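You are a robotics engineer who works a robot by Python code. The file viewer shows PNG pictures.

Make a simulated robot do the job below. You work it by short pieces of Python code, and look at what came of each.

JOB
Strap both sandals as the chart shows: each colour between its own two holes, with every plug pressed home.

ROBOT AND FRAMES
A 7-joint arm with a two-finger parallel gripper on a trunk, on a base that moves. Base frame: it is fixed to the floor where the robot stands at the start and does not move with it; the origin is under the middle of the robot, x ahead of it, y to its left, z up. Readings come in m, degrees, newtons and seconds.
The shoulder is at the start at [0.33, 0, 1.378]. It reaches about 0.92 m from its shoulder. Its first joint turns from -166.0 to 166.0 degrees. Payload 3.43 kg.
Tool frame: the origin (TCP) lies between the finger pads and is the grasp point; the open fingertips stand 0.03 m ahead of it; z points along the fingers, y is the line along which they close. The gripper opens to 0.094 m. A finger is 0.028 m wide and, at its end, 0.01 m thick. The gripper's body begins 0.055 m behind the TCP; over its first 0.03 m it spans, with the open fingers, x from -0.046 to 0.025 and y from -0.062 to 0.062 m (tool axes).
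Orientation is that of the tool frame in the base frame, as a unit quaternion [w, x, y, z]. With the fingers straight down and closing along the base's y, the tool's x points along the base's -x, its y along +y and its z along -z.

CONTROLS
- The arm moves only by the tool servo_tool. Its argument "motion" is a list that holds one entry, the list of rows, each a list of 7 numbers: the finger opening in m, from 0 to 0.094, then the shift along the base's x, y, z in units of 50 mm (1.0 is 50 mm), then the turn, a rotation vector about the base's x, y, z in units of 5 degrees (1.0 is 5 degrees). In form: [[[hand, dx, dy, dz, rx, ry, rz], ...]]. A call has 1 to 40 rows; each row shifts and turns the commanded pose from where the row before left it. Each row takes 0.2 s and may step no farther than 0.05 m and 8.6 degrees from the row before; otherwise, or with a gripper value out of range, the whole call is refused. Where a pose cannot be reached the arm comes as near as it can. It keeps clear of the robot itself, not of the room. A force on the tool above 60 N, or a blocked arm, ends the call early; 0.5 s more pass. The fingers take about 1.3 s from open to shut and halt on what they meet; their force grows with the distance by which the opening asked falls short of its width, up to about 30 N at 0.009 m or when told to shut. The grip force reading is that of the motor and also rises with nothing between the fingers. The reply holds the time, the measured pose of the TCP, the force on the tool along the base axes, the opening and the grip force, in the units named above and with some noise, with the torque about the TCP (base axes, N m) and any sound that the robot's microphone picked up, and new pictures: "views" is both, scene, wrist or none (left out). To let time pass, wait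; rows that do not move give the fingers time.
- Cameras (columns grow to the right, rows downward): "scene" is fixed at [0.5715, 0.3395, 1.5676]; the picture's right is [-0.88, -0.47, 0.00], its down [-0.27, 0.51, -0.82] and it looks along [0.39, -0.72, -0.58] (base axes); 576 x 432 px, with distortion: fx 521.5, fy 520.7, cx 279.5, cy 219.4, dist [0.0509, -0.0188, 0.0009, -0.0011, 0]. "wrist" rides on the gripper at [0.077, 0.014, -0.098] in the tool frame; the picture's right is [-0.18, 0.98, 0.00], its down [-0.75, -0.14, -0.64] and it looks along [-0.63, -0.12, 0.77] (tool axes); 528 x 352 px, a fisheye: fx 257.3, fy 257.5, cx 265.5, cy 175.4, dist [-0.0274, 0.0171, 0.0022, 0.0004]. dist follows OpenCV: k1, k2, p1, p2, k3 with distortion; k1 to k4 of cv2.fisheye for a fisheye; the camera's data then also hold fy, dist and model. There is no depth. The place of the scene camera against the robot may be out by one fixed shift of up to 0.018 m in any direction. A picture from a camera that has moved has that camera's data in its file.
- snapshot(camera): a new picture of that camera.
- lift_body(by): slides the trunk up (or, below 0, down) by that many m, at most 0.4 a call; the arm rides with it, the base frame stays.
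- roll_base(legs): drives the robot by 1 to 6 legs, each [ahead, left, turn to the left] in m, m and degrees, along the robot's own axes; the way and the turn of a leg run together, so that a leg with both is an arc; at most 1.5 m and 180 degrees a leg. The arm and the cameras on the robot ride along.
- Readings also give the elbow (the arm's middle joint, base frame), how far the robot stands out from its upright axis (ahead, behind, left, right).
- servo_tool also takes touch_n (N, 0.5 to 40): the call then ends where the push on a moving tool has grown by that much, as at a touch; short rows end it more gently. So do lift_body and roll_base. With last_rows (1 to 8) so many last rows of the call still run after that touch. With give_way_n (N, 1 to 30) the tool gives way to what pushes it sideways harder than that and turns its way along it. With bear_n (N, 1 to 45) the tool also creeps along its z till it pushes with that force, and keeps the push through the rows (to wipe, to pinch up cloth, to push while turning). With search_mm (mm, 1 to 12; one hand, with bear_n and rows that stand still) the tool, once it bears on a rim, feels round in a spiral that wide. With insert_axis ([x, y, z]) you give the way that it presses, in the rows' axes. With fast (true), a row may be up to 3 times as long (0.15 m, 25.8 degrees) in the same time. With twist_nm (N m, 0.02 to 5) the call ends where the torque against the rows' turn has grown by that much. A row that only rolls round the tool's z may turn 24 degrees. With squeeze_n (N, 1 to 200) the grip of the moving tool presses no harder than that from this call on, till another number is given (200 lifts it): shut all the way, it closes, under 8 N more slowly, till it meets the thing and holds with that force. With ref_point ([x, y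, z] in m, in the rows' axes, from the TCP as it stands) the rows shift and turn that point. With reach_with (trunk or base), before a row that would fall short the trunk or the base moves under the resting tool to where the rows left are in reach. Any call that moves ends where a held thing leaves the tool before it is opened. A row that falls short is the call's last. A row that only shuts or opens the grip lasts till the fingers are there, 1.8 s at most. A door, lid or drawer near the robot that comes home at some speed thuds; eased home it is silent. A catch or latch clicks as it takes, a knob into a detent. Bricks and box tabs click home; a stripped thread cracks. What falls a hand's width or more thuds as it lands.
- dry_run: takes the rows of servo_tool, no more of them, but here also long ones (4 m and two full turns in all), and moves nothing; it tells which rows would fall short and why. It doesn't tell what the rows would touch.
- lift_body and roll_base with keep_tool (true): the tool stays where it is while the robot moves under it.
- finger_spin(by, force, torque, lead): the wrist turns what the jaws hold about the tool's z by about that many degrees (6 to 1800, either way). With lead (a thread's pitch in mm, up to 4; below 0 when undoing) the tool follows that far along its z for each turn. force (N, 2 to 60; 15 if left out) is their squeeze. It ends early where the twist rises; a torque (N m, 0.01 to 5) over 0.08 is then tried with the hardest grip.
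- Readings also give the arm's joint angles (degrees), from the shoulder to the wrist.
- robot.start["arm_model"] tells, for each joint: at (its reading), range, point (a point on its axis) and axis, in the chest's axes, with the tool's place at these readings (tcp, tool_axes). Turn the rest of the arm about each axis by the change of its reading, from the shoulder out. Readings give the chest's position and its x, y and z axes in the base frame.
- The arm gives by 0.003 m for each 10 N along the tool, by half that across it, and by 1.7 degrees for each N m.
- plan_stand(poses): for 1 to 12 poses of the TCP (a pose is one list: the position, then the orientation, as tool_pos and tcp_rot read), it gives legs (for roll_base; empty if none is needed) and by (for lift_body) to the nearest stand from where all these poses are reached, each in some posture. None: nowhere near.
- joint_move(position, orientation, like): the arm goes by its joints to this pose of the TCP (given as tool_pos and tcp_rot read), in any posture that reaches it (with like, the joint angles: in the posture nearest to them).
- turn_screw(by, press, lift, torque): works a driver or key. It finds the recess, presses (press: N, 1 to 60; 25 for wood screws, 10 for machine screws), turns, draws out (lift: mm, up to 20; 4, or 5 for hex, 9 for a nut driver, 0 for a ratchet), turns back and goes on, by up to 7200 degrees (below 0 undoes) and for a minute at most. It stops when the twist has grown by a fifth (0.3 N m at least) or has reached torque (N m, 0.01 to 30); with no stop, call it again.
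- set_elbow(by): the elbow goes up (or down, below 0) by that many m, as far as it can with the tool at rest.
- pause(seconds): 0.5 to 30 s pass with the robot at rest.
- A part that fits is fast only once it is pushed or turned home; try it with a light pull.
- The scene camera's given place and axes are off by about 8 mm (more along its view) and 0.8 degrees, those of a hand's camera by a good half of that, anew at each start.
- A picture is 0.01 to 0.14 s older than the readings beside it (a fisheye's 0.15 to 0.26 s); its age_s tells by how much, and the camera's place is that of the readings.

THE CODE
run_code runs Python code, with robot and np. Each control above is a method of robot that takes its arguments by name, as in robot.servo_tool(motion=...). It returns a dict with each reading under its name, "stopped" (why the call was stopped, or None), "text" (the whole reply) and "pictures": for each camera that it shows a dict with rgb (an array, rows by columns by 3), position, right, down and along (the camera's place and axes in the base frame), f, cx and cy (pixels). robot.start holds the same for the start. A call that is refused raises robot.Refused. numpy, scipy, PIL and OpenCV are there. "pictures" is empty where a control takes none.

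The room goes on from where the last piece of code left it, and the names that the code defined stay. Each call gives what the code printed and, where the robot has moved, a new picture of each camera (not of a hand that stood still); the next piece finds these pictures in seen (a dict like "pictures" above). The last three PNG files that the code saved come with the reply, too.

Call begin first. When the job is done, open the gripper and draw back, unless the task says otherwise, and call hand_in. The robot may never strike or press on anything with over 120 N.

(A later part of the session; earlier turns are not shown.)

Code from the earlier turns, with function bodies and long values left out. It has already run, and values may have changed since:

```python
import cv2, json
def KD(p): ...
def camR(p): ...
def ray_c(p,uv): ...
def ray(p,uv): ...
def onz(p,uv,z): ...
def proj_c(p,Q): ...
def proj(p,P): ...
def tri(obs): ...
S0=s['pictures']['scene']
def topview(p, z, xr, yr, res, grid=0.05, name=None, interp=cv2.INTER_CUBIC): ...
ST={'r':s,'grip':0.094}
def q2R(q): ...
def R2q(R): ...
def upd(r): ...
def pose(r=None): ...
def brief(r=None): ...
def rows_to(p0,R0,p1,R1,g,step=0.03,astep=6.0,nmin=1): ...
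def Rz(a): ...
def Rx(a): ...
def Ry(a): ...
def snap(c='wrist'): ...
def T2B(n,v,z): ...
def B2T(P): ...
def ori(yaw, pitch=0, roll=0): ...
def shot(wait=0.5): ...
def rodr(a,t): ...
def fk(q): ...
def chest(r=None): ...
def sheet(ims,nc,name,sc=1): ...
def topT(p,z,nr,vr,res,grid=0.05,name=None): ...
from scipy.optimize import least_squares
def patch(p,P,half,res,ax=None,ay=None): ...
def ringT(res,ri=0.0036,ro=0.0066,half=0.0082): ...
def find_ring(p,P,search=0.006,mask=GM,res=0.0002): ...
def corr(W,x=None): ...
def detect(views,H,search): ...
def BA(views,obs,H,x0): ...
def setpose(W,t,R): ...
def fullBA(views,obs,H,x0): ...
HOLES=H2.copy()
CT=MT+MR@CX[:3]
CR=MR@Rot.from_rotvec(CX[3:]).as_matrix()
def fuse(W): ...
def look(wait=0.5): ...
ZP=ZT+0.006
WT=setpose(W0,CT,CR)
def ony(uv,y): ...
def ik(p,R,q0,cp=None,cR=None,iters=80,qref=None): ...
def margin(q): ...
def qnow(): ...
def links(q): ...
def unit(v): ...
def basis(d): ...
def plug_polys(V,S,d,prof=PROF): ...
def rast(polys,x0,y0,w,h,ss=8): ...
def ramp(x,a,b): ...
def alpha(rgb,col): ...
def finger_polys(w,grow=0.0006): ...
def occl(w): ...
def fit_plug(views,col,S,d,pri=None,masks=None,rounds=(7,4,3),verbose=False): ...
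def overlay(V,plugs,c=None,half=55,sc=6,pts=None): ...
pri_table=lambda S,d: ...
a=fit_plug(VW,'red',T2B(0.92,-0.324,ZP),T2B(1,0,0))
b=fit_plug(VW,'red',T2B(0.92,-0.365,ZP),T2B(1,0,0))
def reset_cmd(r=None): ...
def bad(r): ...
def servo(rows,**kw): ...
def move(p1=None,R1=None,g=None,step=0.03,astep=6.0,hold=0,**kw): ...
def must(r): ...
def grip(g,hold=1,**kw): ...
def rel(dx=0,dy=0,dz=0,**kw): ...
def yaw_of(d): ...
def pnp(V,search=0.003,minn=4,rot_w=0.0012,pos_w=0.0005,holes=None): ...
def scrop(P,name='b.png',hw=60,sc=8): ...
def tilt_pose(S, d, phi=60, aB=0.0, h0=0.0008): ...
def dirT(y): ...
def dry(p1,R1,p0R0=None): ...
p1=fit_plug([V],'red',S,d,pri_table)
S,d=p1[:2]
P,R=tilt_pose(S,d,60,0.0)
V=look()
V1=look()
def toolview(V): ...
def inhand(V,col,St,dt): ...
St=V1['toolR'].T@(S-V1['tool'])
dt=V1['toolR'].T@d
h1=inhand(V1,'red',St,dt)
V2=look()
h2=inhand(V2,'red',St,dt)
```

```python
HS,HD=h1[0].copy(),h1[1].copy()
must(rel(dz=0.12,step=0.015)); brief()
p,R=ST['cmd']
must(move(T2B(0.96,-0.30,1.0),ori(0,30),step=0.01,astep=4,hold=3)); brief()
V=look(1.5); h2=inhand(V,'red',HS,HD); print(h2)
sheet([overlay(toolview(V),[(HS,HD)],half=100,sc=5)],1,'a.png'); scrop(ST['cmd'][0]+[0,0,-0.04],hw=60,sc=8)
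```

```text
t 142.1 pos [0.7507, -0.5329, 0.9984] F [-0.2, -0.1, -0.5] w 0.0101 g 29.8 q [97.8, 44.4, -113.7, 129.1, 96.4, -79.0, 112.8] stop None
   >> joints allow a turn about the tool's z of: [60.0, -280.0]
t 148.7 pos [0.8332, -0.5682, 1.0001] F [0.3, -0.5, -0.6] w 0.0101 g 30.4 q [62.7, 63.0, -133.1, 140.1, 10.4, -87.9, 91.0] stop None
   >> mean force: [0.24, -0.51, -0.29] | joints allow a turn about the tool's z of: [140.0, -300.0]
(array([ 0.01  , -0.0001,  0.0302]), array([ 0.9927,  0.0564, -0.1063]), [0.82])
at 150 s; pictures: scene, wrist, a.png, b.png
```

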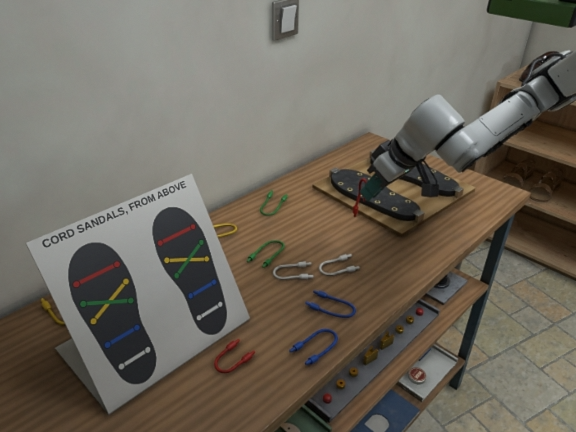

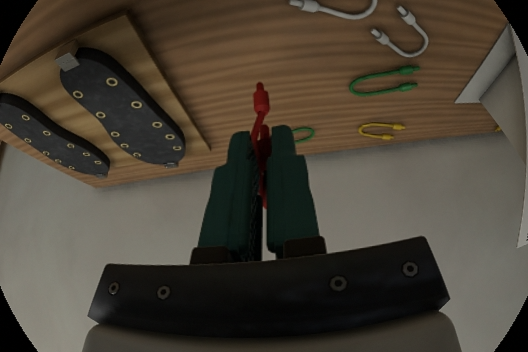

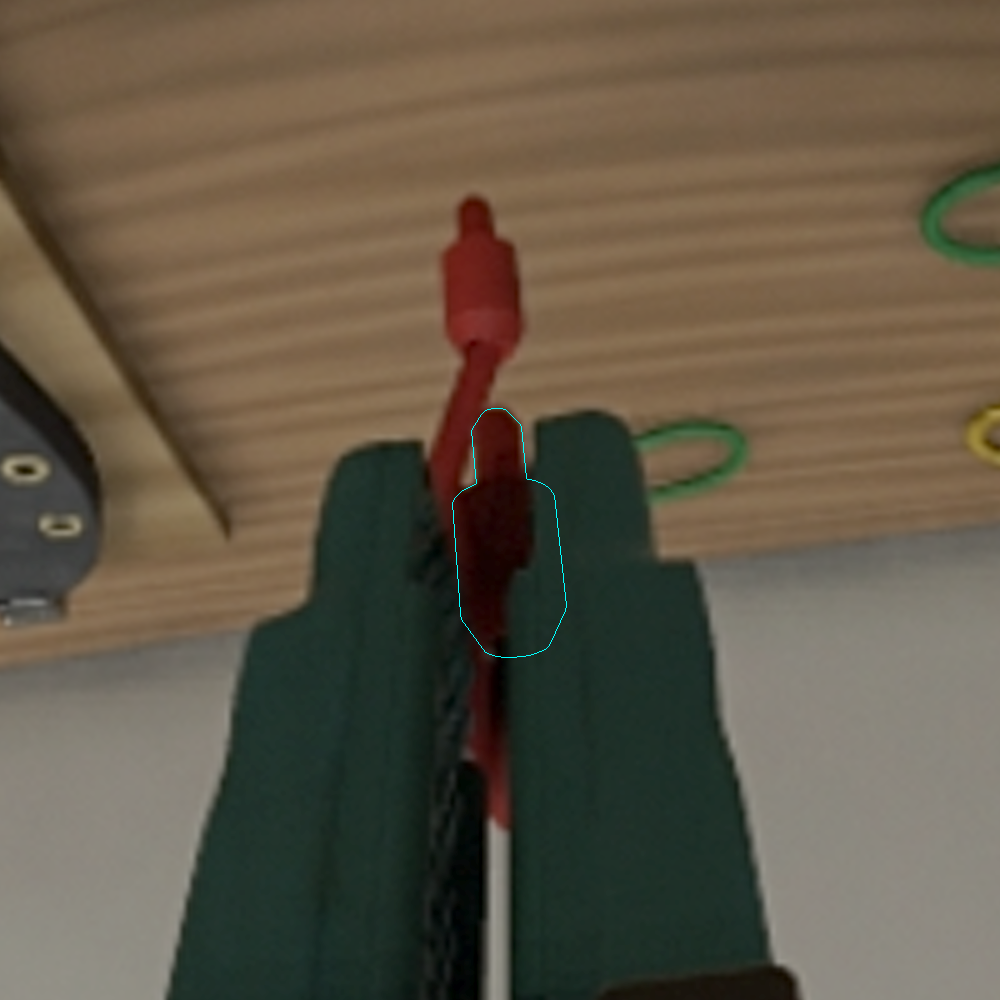

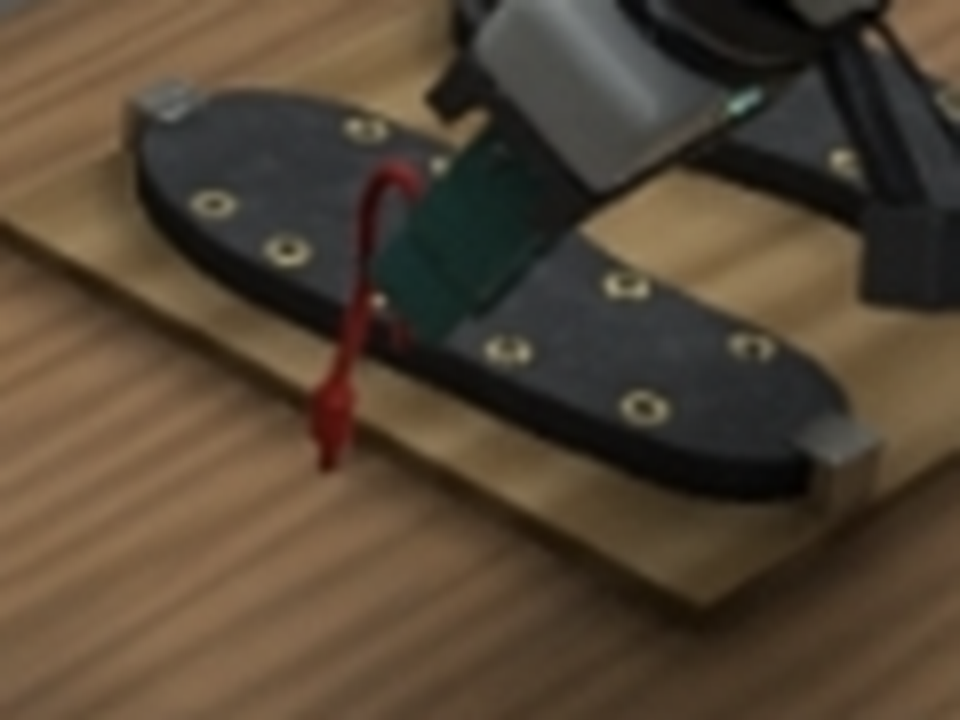

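```python
PLAN={('L','red'):(4,9),('L','yellow'):(3,7),('L','green'):(2,8),('L','blue'):(1,6),('L','white'):(0,5),
      ('R','red'):(19,14),('R','yellow'):(18,12),('R','green'):(17,13),('R','blue'):(16,11),('R','white'):(15,10)}
for k,(i,o) in PLAN.items():
    yw=yaw_of(HOLES[i]-HOLES[o]); R=ori(yw,30); P=HOLES[o]-R@HS
    q,e=ik(P,R,qnow()); q2,e2=ik(HOLES[i]+[0,0,0.07]-R@HS,R,q)
    print(k,round(np.linalg.norm(HOLES[i]-HOLES[o]),3),round(yw),round(e,4),np.degrees(q).round(),round(margin(q)),round(e2,4),np.degrees(q2).round())
R=ori(-86,30); print(dry(T2B(1.17,-0.5,0.99),R))
```

```text
('L', 'red') 0.077 -93 0.0 [ 25.  43. -70.  60.  16. -98. 125.] 17 0.0 [  31.   40.  -56.   70.    4. -106.  109.]
('L', 'yellow') 0.087 -69 0.0 [ 51.  28. -86.  90.  -2. -99. 101.] 16 0.0 [  48.   29.  -67.   91.   -3. -101.   85.]
('L', 'green') 0.084 -119 0.0 [  15.   40.  -49.   53.   10. -106.  139.] 9 0.0 [  -5.   32.   10.   68.  -34. -110.  107.]
('L', 'blue') 0.058 -93 0.0 [  39.   19.  -65.   88.  -10. -110.  113.] 5 0.0 [  17.   15.  -23.   95.  -26. -112.   91.]
('L', 'white') 0.054 -93 0.0 [  47.    9.  -65.   95.  -21. -109.  106.] 6 0.0 [  25.    8.  -31.  104.  -28. -114.   89.]
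('R', 'red') 0.077 87 0.341 [  52.   81. -147.   28.   32.   79.   29.] 0 0.0519 [  46.   76. -147.   21.   -4.   76.   48.]
('R', 'yellow') 0.087 62 0.0 [  63.   62. -104.   21.  -56.   69.   64.] 19 0.0 [ 70.  64. -92.  49. -77.  69.  90.]
('R', 'green') 0.084 112 0.3845 [  45.   73. -147.    4.   28.   96.   11.] 0 0.0 [  49.   69. -104.   15.  -65.   92.   32.]
('R', 'blue') 0.058 87 0.0 [  61.   63. -107.   15.  -59.   81.   42.] 13 0.0 [ 76.  66. -98.  53. -75.  80.  67.]
('R', 'white') 0.054 87 0.0 [  77.   63. -104.   39.  -71.   78.   52.] 37 0.0 [  85.   66. -101.   64.  -78.   79.   70.]
every row is in reach
at 150 s; pictures: scene, wrist
```

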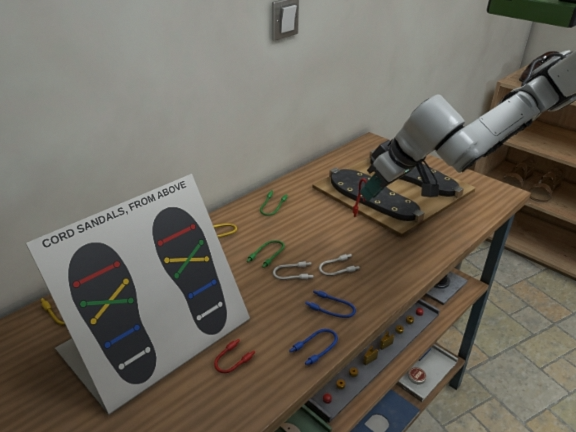

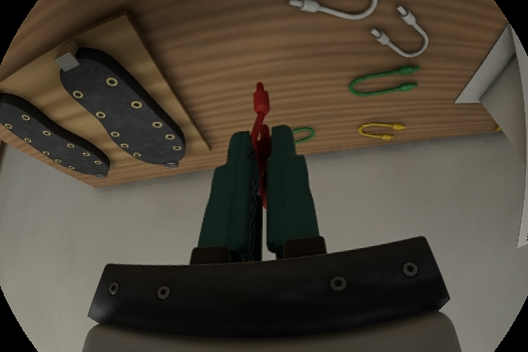

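```python
uvs=np.array([(1084,443),(964,386),(826,340),(728,306),(652,267)])  # right sole inner (8x crop)
def sc8(p): return (np.array(p,float)+0.5)/8-0.5+[300,130]
ids=[15,16,17,18,19, 10,11,12,13,14, 0,1,2,3,4, 5,6,7,8,9]
px=sc8([(1084,443),(964,386),(826,340),(728,306),(652,267),(1178,387),(1068,328),(953,272),(876,233),(788,201),(864,571),(739,508),(636,436),(564,389),(477,352),(757,632),(620,574),(491,514),(399,474),(325,428)])
P3=np.r_[HOLES[ids],[a[0]*[1,1,0]+[0,0,ZP]+0.012*a[1],b[0]*[1,1,0]+[0,0,ZP]+0.012*b[1]]]
px=np.r_[px,(np.array([(1152,763),(1182,740)])+0.5)/3-0.5]
def fsc(z): return np.r_[((proj(corr(S0,z),P3)-px)/0.25).ravel(),z[:3]/0.012,z[3:]/0.015]
so=least_squares(fsc,np.zeros(6),x_scale=0.01,loss='soft_l1'); SX=so.x; print(SX,np.std(so.fun[:-6])*0.25)
def scene(): 
    V=corr(snap('scene'),SX); V['w']=None; return V
R=ori(-90,30)
must(move(T2B(1.10,-0.40,1.0),ori(-45,30),step=0.01,astep=3)); brief()
must(move(T2B(1.166,-0.49,0.975),R,step=0.008,astep=3,hold=3)); brief()
V=look(2.0); V,n,dz,e=pnp(V); print(n,dz,e); Sv=scene()
sheet([overlay(V,[(V['tool']+V['toolR']@HS,V['toolR']@HD)],half=100,sc=5,pts=HOLES[[4,9]])],1,'a.png'); scrop(ST['cmd'][0]+[0,0,-0.06],hw=60,sc=8)
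```

```text
[-0.0127  0.0066  0.007   0.0045  0.0142 -0.0038] 0.15146810569834074
t 154.3 pos [0.9366, -0.7056, 1.0] F [0.7, -0.3, -0.5] w 0.0101 g 29.7 q [55.4, 56.5, -106.8, 114.2, 24.1, -99.8, 106.7] stop None
   >> joints allow a turn about the tool's z of: [110.0, -320.0]
t 158.4 pos [0.9721, -0.8122, 0.976] F [0.4, 0.1, 0.4] w 0.0101 g 29.8 q [41.5, 55.0, -87.5, 81.2, 31.7, -106.5, 127.6] stop None
   >> mean force: [-0.02, 0.04, -0.06] | joints allow a turn about the tool's z of: [70.0, -320.0]
10 [ 0.0005 -0.0013  0.0007] 0.054084224885718304
at 160 s; pictures: scene, wrist, a.png, b.png
```

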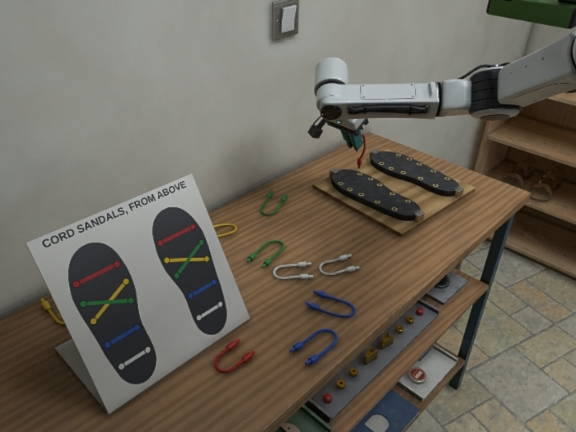

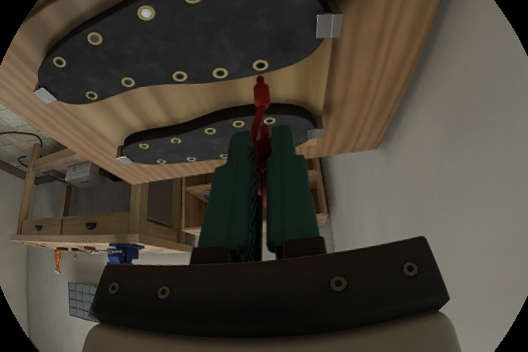

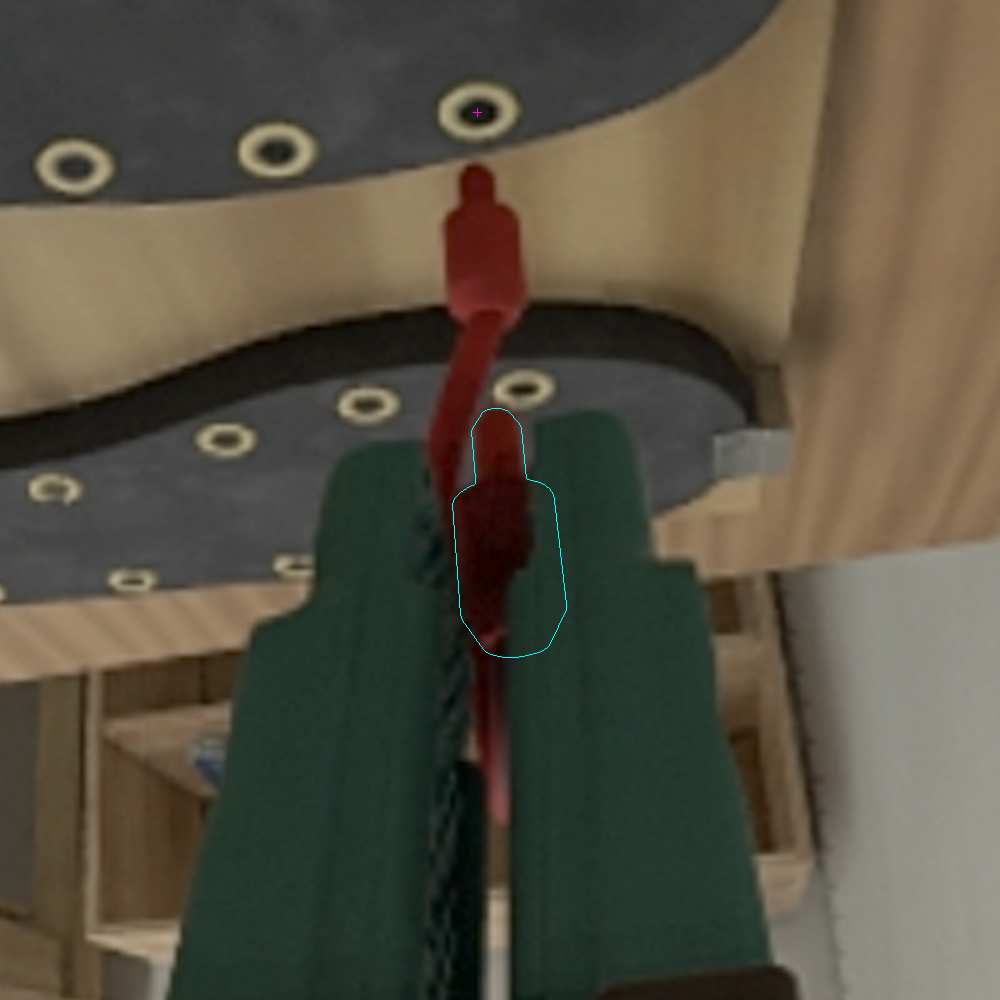

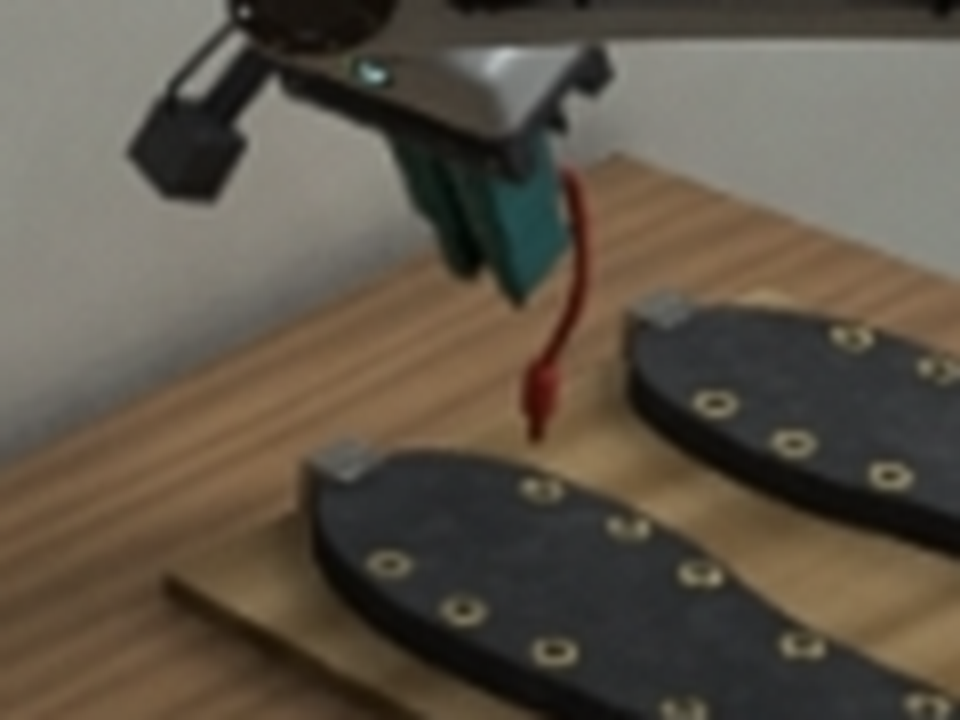

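```python
DOWN=np.array([0,0,-1.])
tipw=np.array([261.0,75.8])
c=proj(Sv,ST['cmd'][0]+[0,0,-0.06])[0].astype(int)
tips=np.array([c[0]-60+536/8-0.5,c[1]-45+442/8-0.5])
X,e=tri([(V,tipw),(Sv,tips)]); print(B2T(X),e)
pv=lambda S,d:[d[0]/0.05,d[1]/0.05]
f1=fit_plug([V],'red',X+[0,0,0.012],DOWN,pv); print(B2T(f1[0]),B2T(f1[1]),f1[2])
f2=fit_plug([V,Sv],'red',X+[0,0,0.012],DOWN,pv,masks=[occl(V['w']),None],rounds=(4,3,2)); print(B2T(f2[0]),B2T(f2[1]),f2[2])
sheet([overlay(V,[f2[:2]],half=40,sc=9,pts=HOLES[[4]]),overlay(Sv,[f2[:2]],half=20,sc=18,pts=HOLES[[4]])],2,'a.png')
for i in range(4):
    U=look(0.5); g=fit_plug([toolview(U)],'red',V['toolR'].T@(f2[0]-V['tool']),V['toolR'].T@f2[1],None,rounds=(3,)); print(proj(WT,g[0]+0.012*g[1]),g)
```

```text
[ 1.1671 -0.5242  0.8763] [0.0014, 0.0014]
[ 1.1648 -0.5315  0.8849] [ 0.0342  0.0169 -0.9993] [0.89]
[ 1.165  -0.5295  0.8866] [ 0.0285  0.0072 -0.9996] [0.9, 0.56]
[[260.0435  76.7047]] (array([ 0.0101, -0.0017,  0.0996]), array([0.58  , 0.049 , 0.8132]), [0.9])
[[260.0878  76.8765]] (array([ 0.0106, -0.0016,  0.0982]), array([0.5507, 0.0465, 0.8334]), [0.89])
[[260.052   76.7404]] (array([ 0.0102, -0.0017,  0.099 ]), array([0.5825, 0.05  , 0.8113]), [0.9])
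[[260.0418  76.7328]] (array([ 0.0107, -0.0016,  0.0977]), array([0.5702, 0.0475, 0.8201]), [0.9])
at 162 s; pictures: scene, wrist, a.png
```

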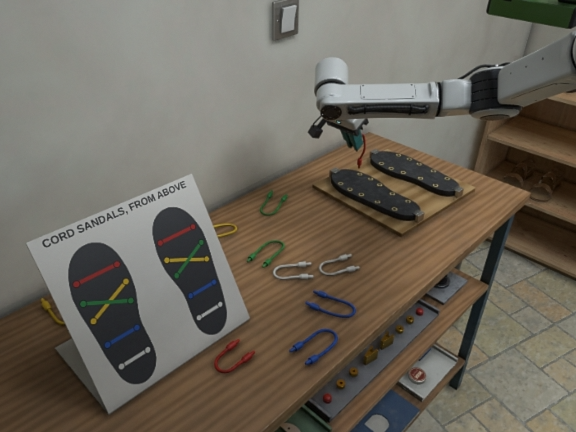

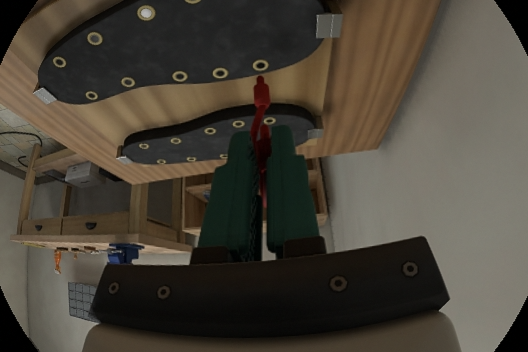

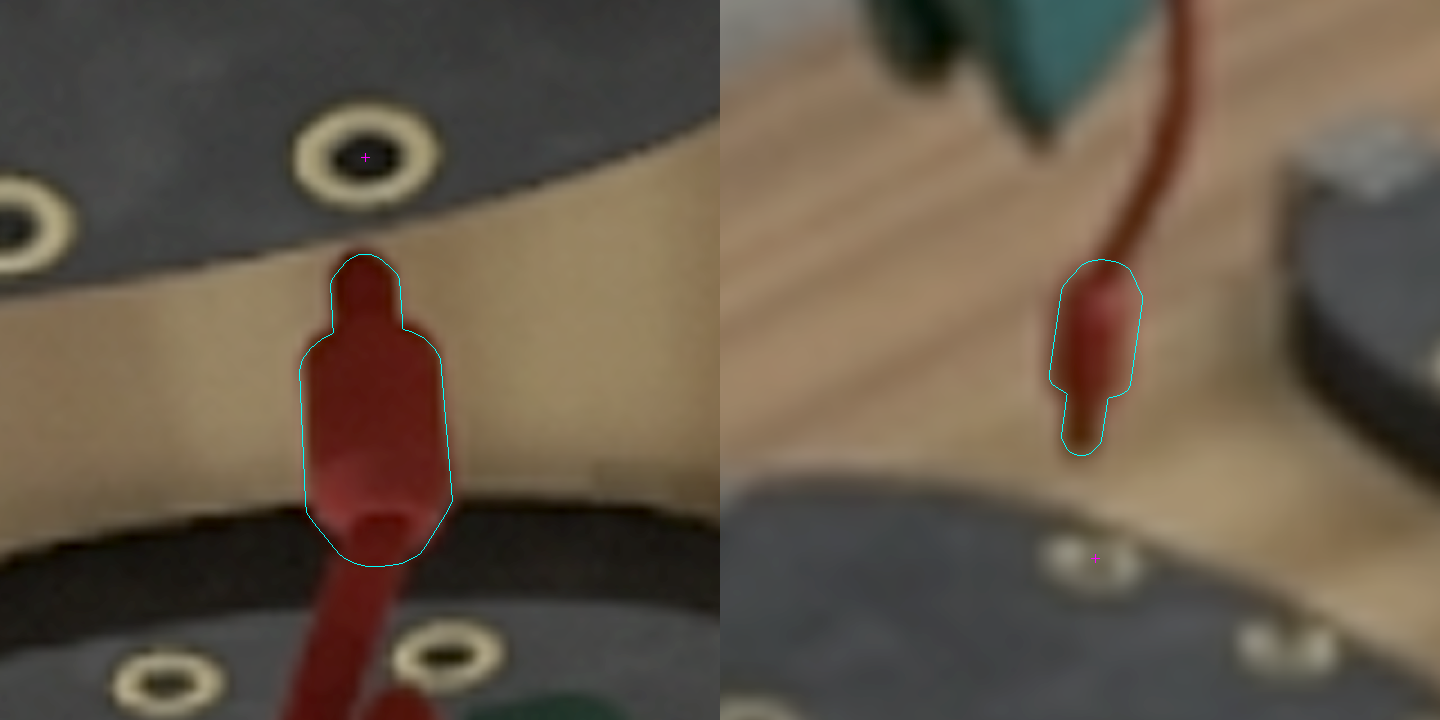

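```python
def to_tool(V,S,d): return V['toolR'].T@(S-V['tool']),V['toolR'].T@d
def to_world(V,S,d): return V['tool']+V['toolR']@S,V['toolR']@d
def lookp(wait=0.5):
    V=look(wait); V,n,dz,e=pnp(V); V['npnp']=n; return V
FS,FD=to_tool(V,*f2[:2]); H=HOLES[4]
def hang_fit(V,col,FS,FD,wdepth=0.002):
    S,d=to_world(V,FS,FD); u=unit(S-V['position']); S0_=S.copy()
    return fit_plug([V],col,S,d,lambda S,d:[d[0]/0.1,d[1]/0.1,((S-S0_)@u)/wdepth*2],rounds=(5,3))
ims=[]
S,d=f2[:2]; tip=S+0.012*d; u=unit(tip-V['position']); print(B2T(u))
must(rel(*(H-0.009*u-tip),step=0.003)); V=lookp(1.0)
S,d,io=hang_fit(V,'red',FS,FD); tip=S+0.012*d; u=unit(tip-V['position']); e=H-tip; print(B2T(e),'along',e@u,'perp',B2T(e-(e@u)*u),io,V['npnp'])
ims.append(overlay(V,[(S,d)],half=35,sc=8,pts=[H]))
must(rel(*(e-0.003*u),step=0.002)); V=lookp(1.0)
S,d,io=hang_fit(V,'red',FS,FD); tip=S+0.012*d; u=unit(tip-V['position']); e=H-tip; print(B2T(e),'along',e@u,'perp',B2T(e-(e@u)*u),io,V['npnp'])
ims.append(overlay(V,[(S,d)],half=35,sc=8,pts=[H]))
Sv=scene(); ims.append(overlay(Sv,[(S,d)],half=20,sc=14,pts=[H]))
sheet(ims,3,'a.png')
```

```text
[-0.0794 -0.732  -0.6767]
[-0.0015 -0.0069 -0.0057] along 0.009052123389670616 perp [-0.0008 -0.0003  0.0004] [0.91] 8
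[-0.0003 -0.002  -0.002 ] along 0.002794306122438874 perp [-0.0001  0.0001 -0.0001] [0.91] 8
at 167 s; pictures: scene, wrist, a.png
```

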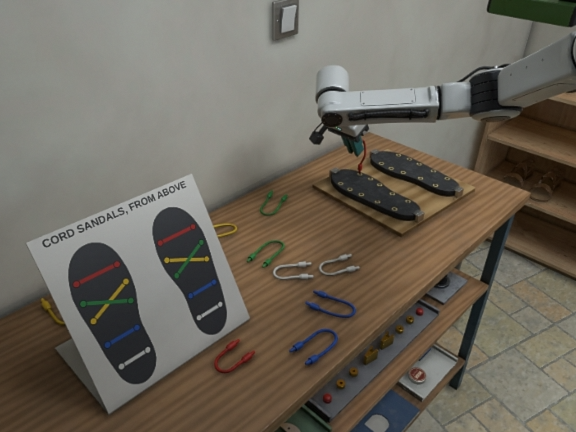

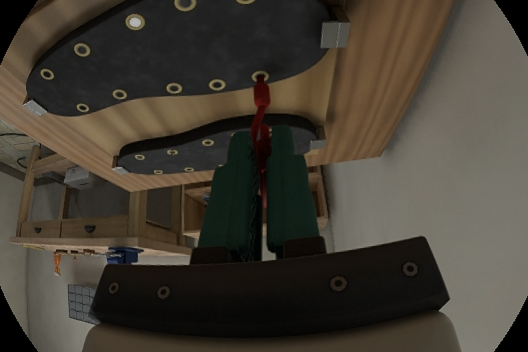

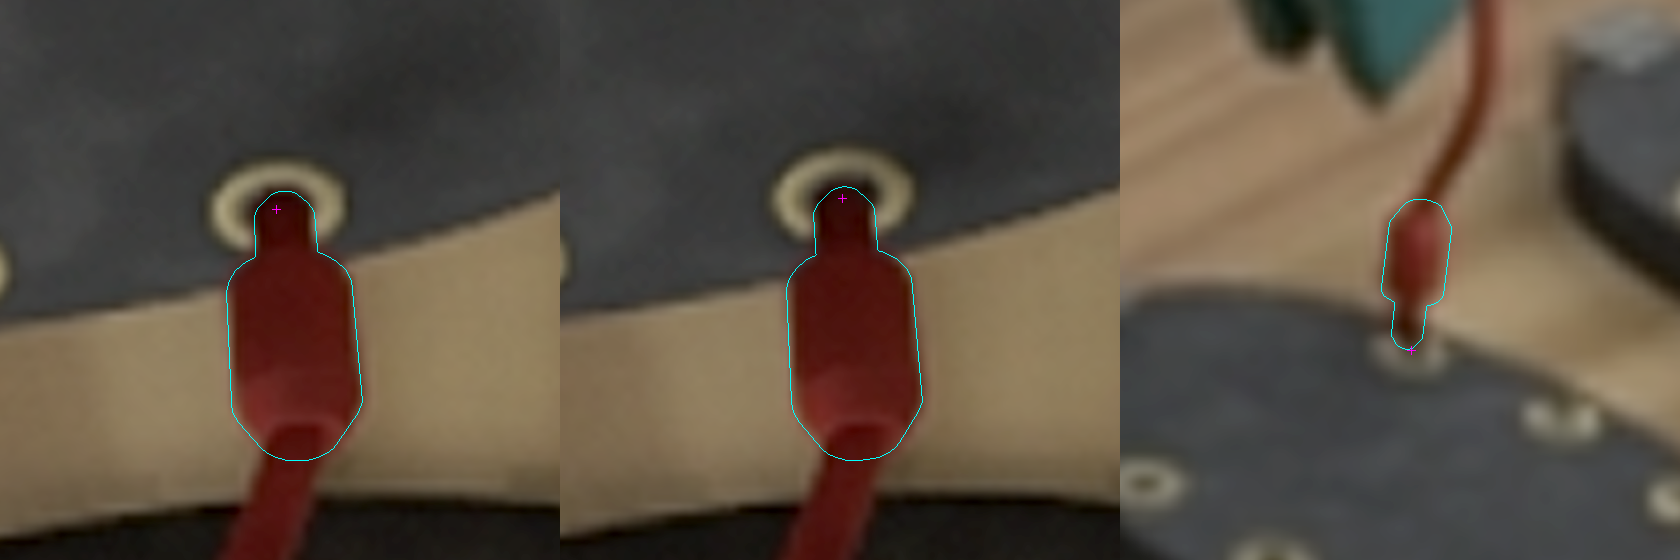

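```python
ims=[]
def seat_fit(V,col,H,depth0=0.006):
    # plug standing in hole H: axis passes through the hole; pin below the surface is masked
    S=H+[0,0,depth0]; m=occl(V['w']).copy()
    a_=np.linspace(0,6.28,20); cv2.fillConvexPoly(m,np.round(proj(V,H+[0,0,-0.002]+0.006*np.c_[np.cos(a_),np.sin(a_),0*a_])).astype(np.int32),1)
    cv2.fillConvexPoly(m,np.round(proj(V,H+[0,0,-0.008]+0.006*np.c_[np.cos(a_),np.sin(a_),0*a_])).astype(np.int32),1)
    def pri(S,d):
        t=(H[2]-0.002-S[2])/d[2]; X=S+t*d-H; return [X[0]/0.0004,X[1]/0.0004,d[0]/0.3,d[1]/0.3]
    return fit_plug([V],col,S,DOWN,pri,masks=[m])
must(rel(*(e+0.001*u),step=0.0015)); V=lookp(0.5); ims.append(overlay(V,[],c=proj(V,H+[0,0,0.01])[0],half=35,sc=8,pts=[H]))
for dz in (0.004,0.004,0.004,0.004):
    must(rel(dz=-dz,step=0.002)); V=lookp(0.5); S,d,io=seat_fit(V,'red',H); print(B2T(S-H),B2T(d),io)
    ims.append(overlay(V,[(S,d)],c=proj(V,H+[0,0,0.01])[0],half=35,sc=8,pts=[H]))
Sv=scene(); ims.append(overlay(Sv,[(S,d)],half=20,sc=14,pts=[H]))
sheet(ims,3,'a.png'); brief()
```

```text
[-0.0017  0.0046  0.013 ] [ 0.1111 -0.2999 -0.9475] [0.69]
[-0.     -0.0003 -0.0001] [ 0.1438  0.0902 -0.9855] [0.76]
[0.0052 0.0156 0.0194] [-0.1886 -0.583  -0.7903] [0.77]
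[0.0015 0.001  0.0017] [-0.1121 -0.2685 -0.9567] [0.75]
t 174.9 pos [0.9694, -0.8181, 0.9374] F [-0.7, 0.1, 0.4] w 0.0101 g 29.9 q [41.1, 53.2, -89.5, 75.8, 30.3, -100.6, 127.1] stop None
   >> mean force: [0.0, -0.21, -0.1]
at 175 s; pictures: scene, wrist, a.png
```

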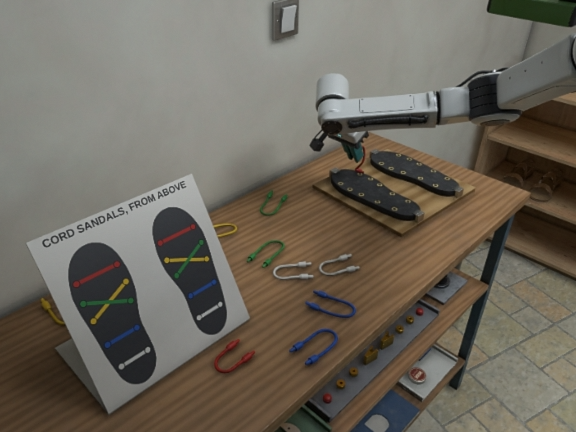

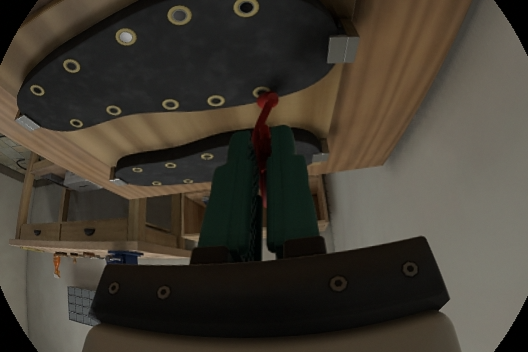

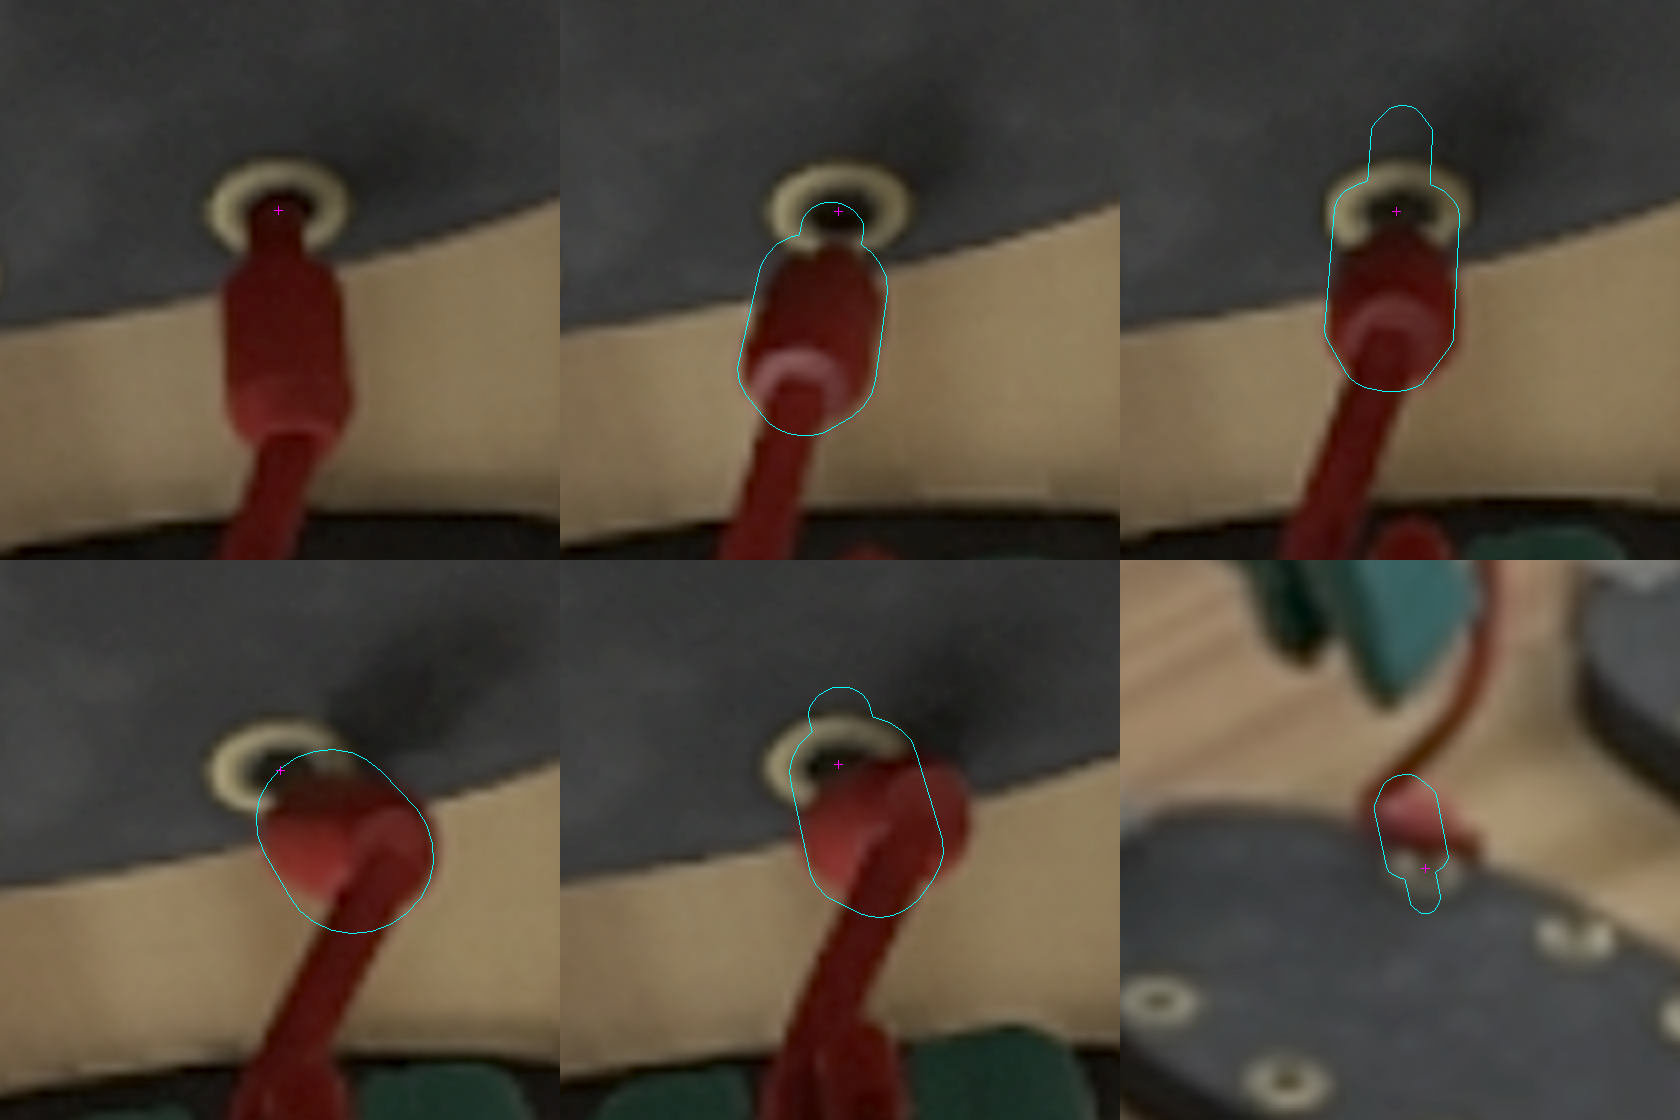

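```python
H=HOLES[9]; HS=np.array([-0.0016,0,0.0379]); HD=unit([0.5,0,0.866]); R=ori(-90,30)
TIP=HS+0.012*HD
must(move(H+[0,0,0.012]-R@TIP,R,step=0.004)); V=lookp(0.7)
tip=V['tool']+V['toolR']@TIP; print(B2T(tip-H),V['npnp'],B2T(V['toolR']@HD))
must(rel(*(H+[0,0,0.003]-tip),step=0.003)); V=lookp(0.7)
tip=V['tool']+V['toolR']@TIP; print(B2T(tip-H),V['npnp'])
sheet([overlay(V,[to_world(V,HS,HD)],half=60,sc=8,pts=[H])],1,'a.png'); scrop(H+[0,0,0.02],hw=45,sc=10)
```

```text
[0.0014 0.0012 0.0123] 5 [-0.0021  0.0003 -1.    ]
[-0.0002 -0.0005  0.0033] 4
at 181 s; pictures: scene, wrist, a.png, b.png
```

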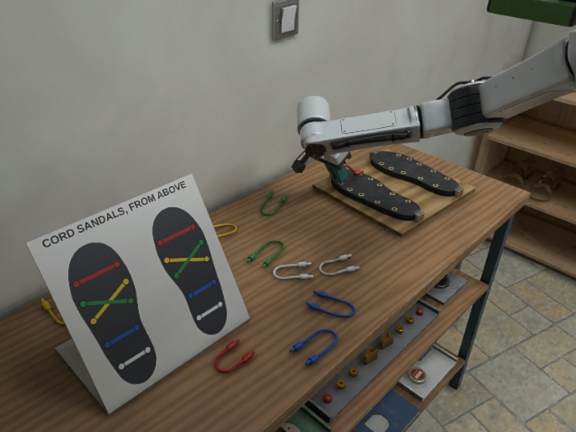

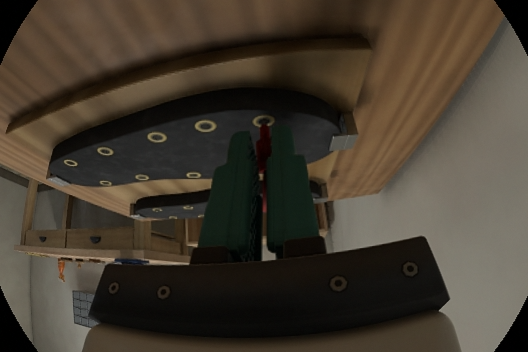

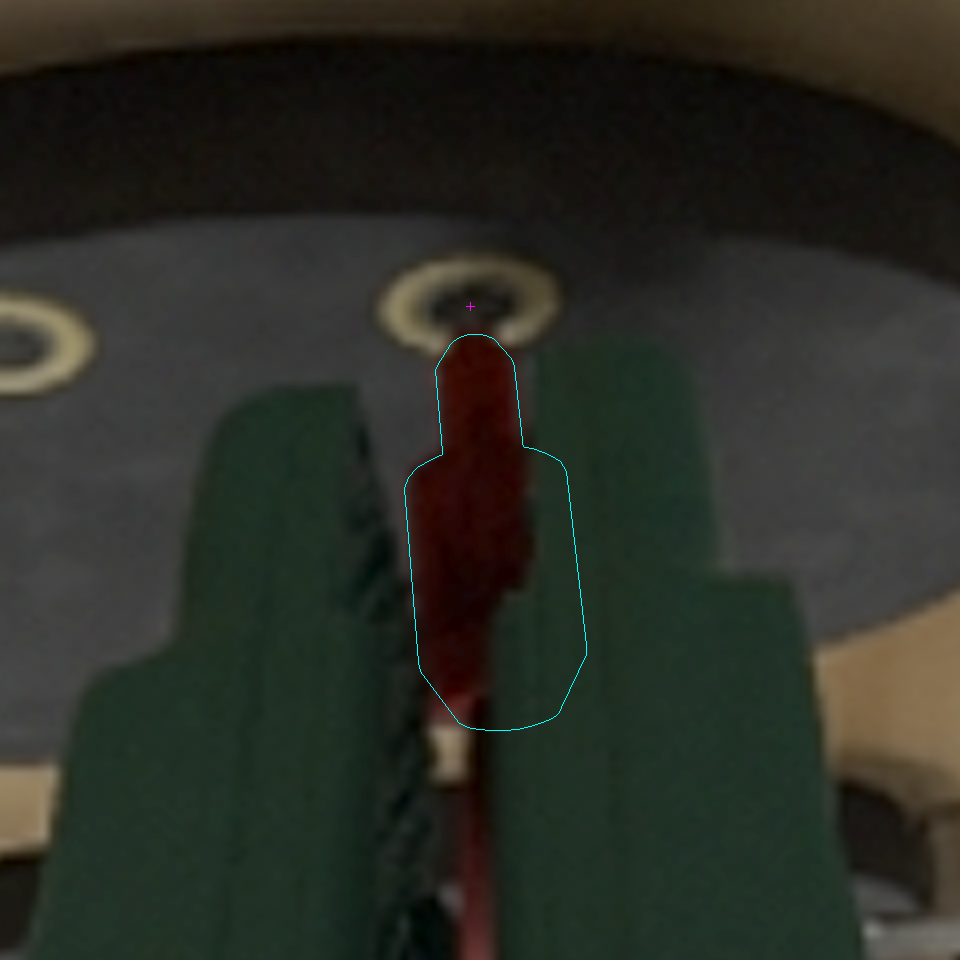

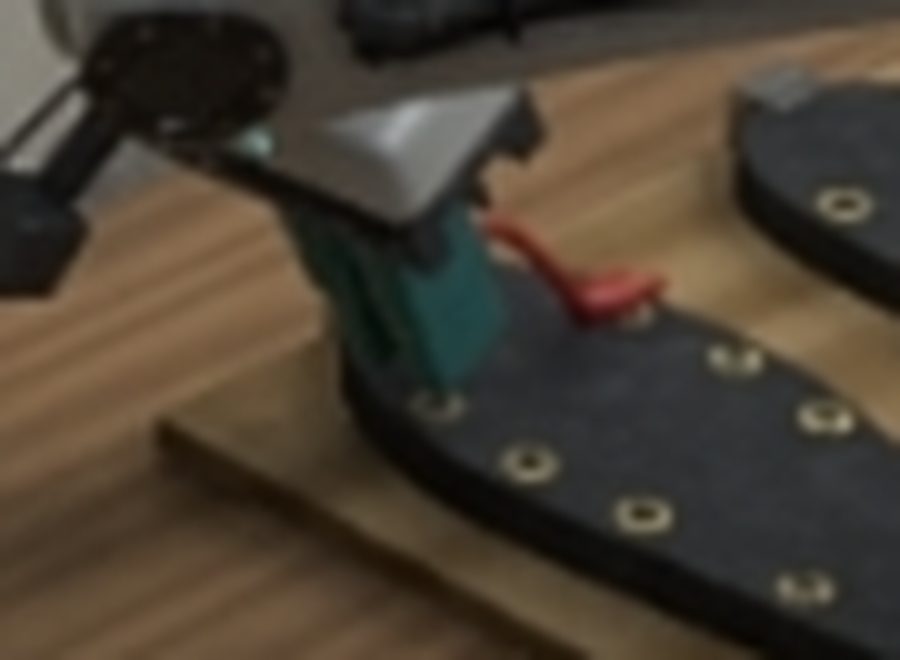

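```python
def meanF(r):
    return np.array(r.get('mean force',r['wrist_force']),float)
rel(*((H-tip)*[1,1,0]))
ims=[]
for k in range(17):
    r=rel(dz=-0.001,hold=3); F=meanF(r)
    V=lookp(0.5); tp=V['tool']+V['toolR']@TIP
    ex=[l for l in r['text'].split('\n') if 'sound' in l or 'click' in l or 'stopped' in l]
    print(k,B2T(tp-H)*1000,B2T(F).round(1),r['gripper_width'],V['npnp'],ex)
    if k%2==0: ims.append(overlay(V,[to_world(V,HS,HD)],half=35,sc=6,pts=[H]))
    if F[2]>18 or r['stopped']: break
ims.append(overlay(V,[to_world(V,HS,HD)],half=35,sc=6,pts=[H]))
sheet(ims,4,'a.png')
```

```text
0 [ 0.4702 -0.3377  2.0817] [0.  0.2 0.1] 0.0101 4 []
1 [ 0.825  -0.3783  1.1876] [ 0.  -0.2  0.1] 0.0101 4 []
2 [0.3856 0.4605 0.8708] [-0.3  0.1  0.1] 0.0101 4 []
3 [ 0.1584  0.2993 -0.55  ] [-1.  -0.2  0.3] 0.01 4 []
4 [ 0.0597  0.1628 -1.6295] [-1.2 -0.4  1.4] 0.01 4 []
5 [ 0.2101  0.4146 -2.1848] [-1.1 -0.2  2.8] 0.01 4 []
6 [ 0.285   0.4484 -4.1576] [-1.7 -1.2  2.8] 0.0099 4 []
7 [ 0.23    0.4939 -4.5793] [-1.5 -1.1  3.5] 0.0099 4 []
8 [ 0.1079  0.3802 -4.8686] [-1.5 -0.3  4.1] 0.01 3 []
9 [ 0.3301  0.6398 -5.2515] [-1.9 -0.5  5.4] 0.0099 3 []
10 [ 0.2826  0.5892 -5.5001] [-2.1 -0.4  6.3] 0.0099 3 []
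11 [ 0.2818  0.4342 -6.0945] [-2.3 -0.   7.8] 0.0099 4 []
12 [ 0.2677  0.4417 -6.6903] [-2.7 -0.   9.9] 0.0099 4 []
13 [ 0.3264  0.4927 -6.8622] [-3.2  0.2 10.6] 0.0099 4 []
14 [ 0.3016  0.4845 -7.3867] [-3.6  0.4 11.8] 0.0099 4 []
15 [ 0.2567  0.5063 -9.0625] [-3.1  0.1  9.7] 0.01 3 []
16 [ 0.2257  0.4112 -9.8895] [-3.   0.4  9. ] 0.01 3 []
at 206 s; pictures: scene, wrist, a.png
```

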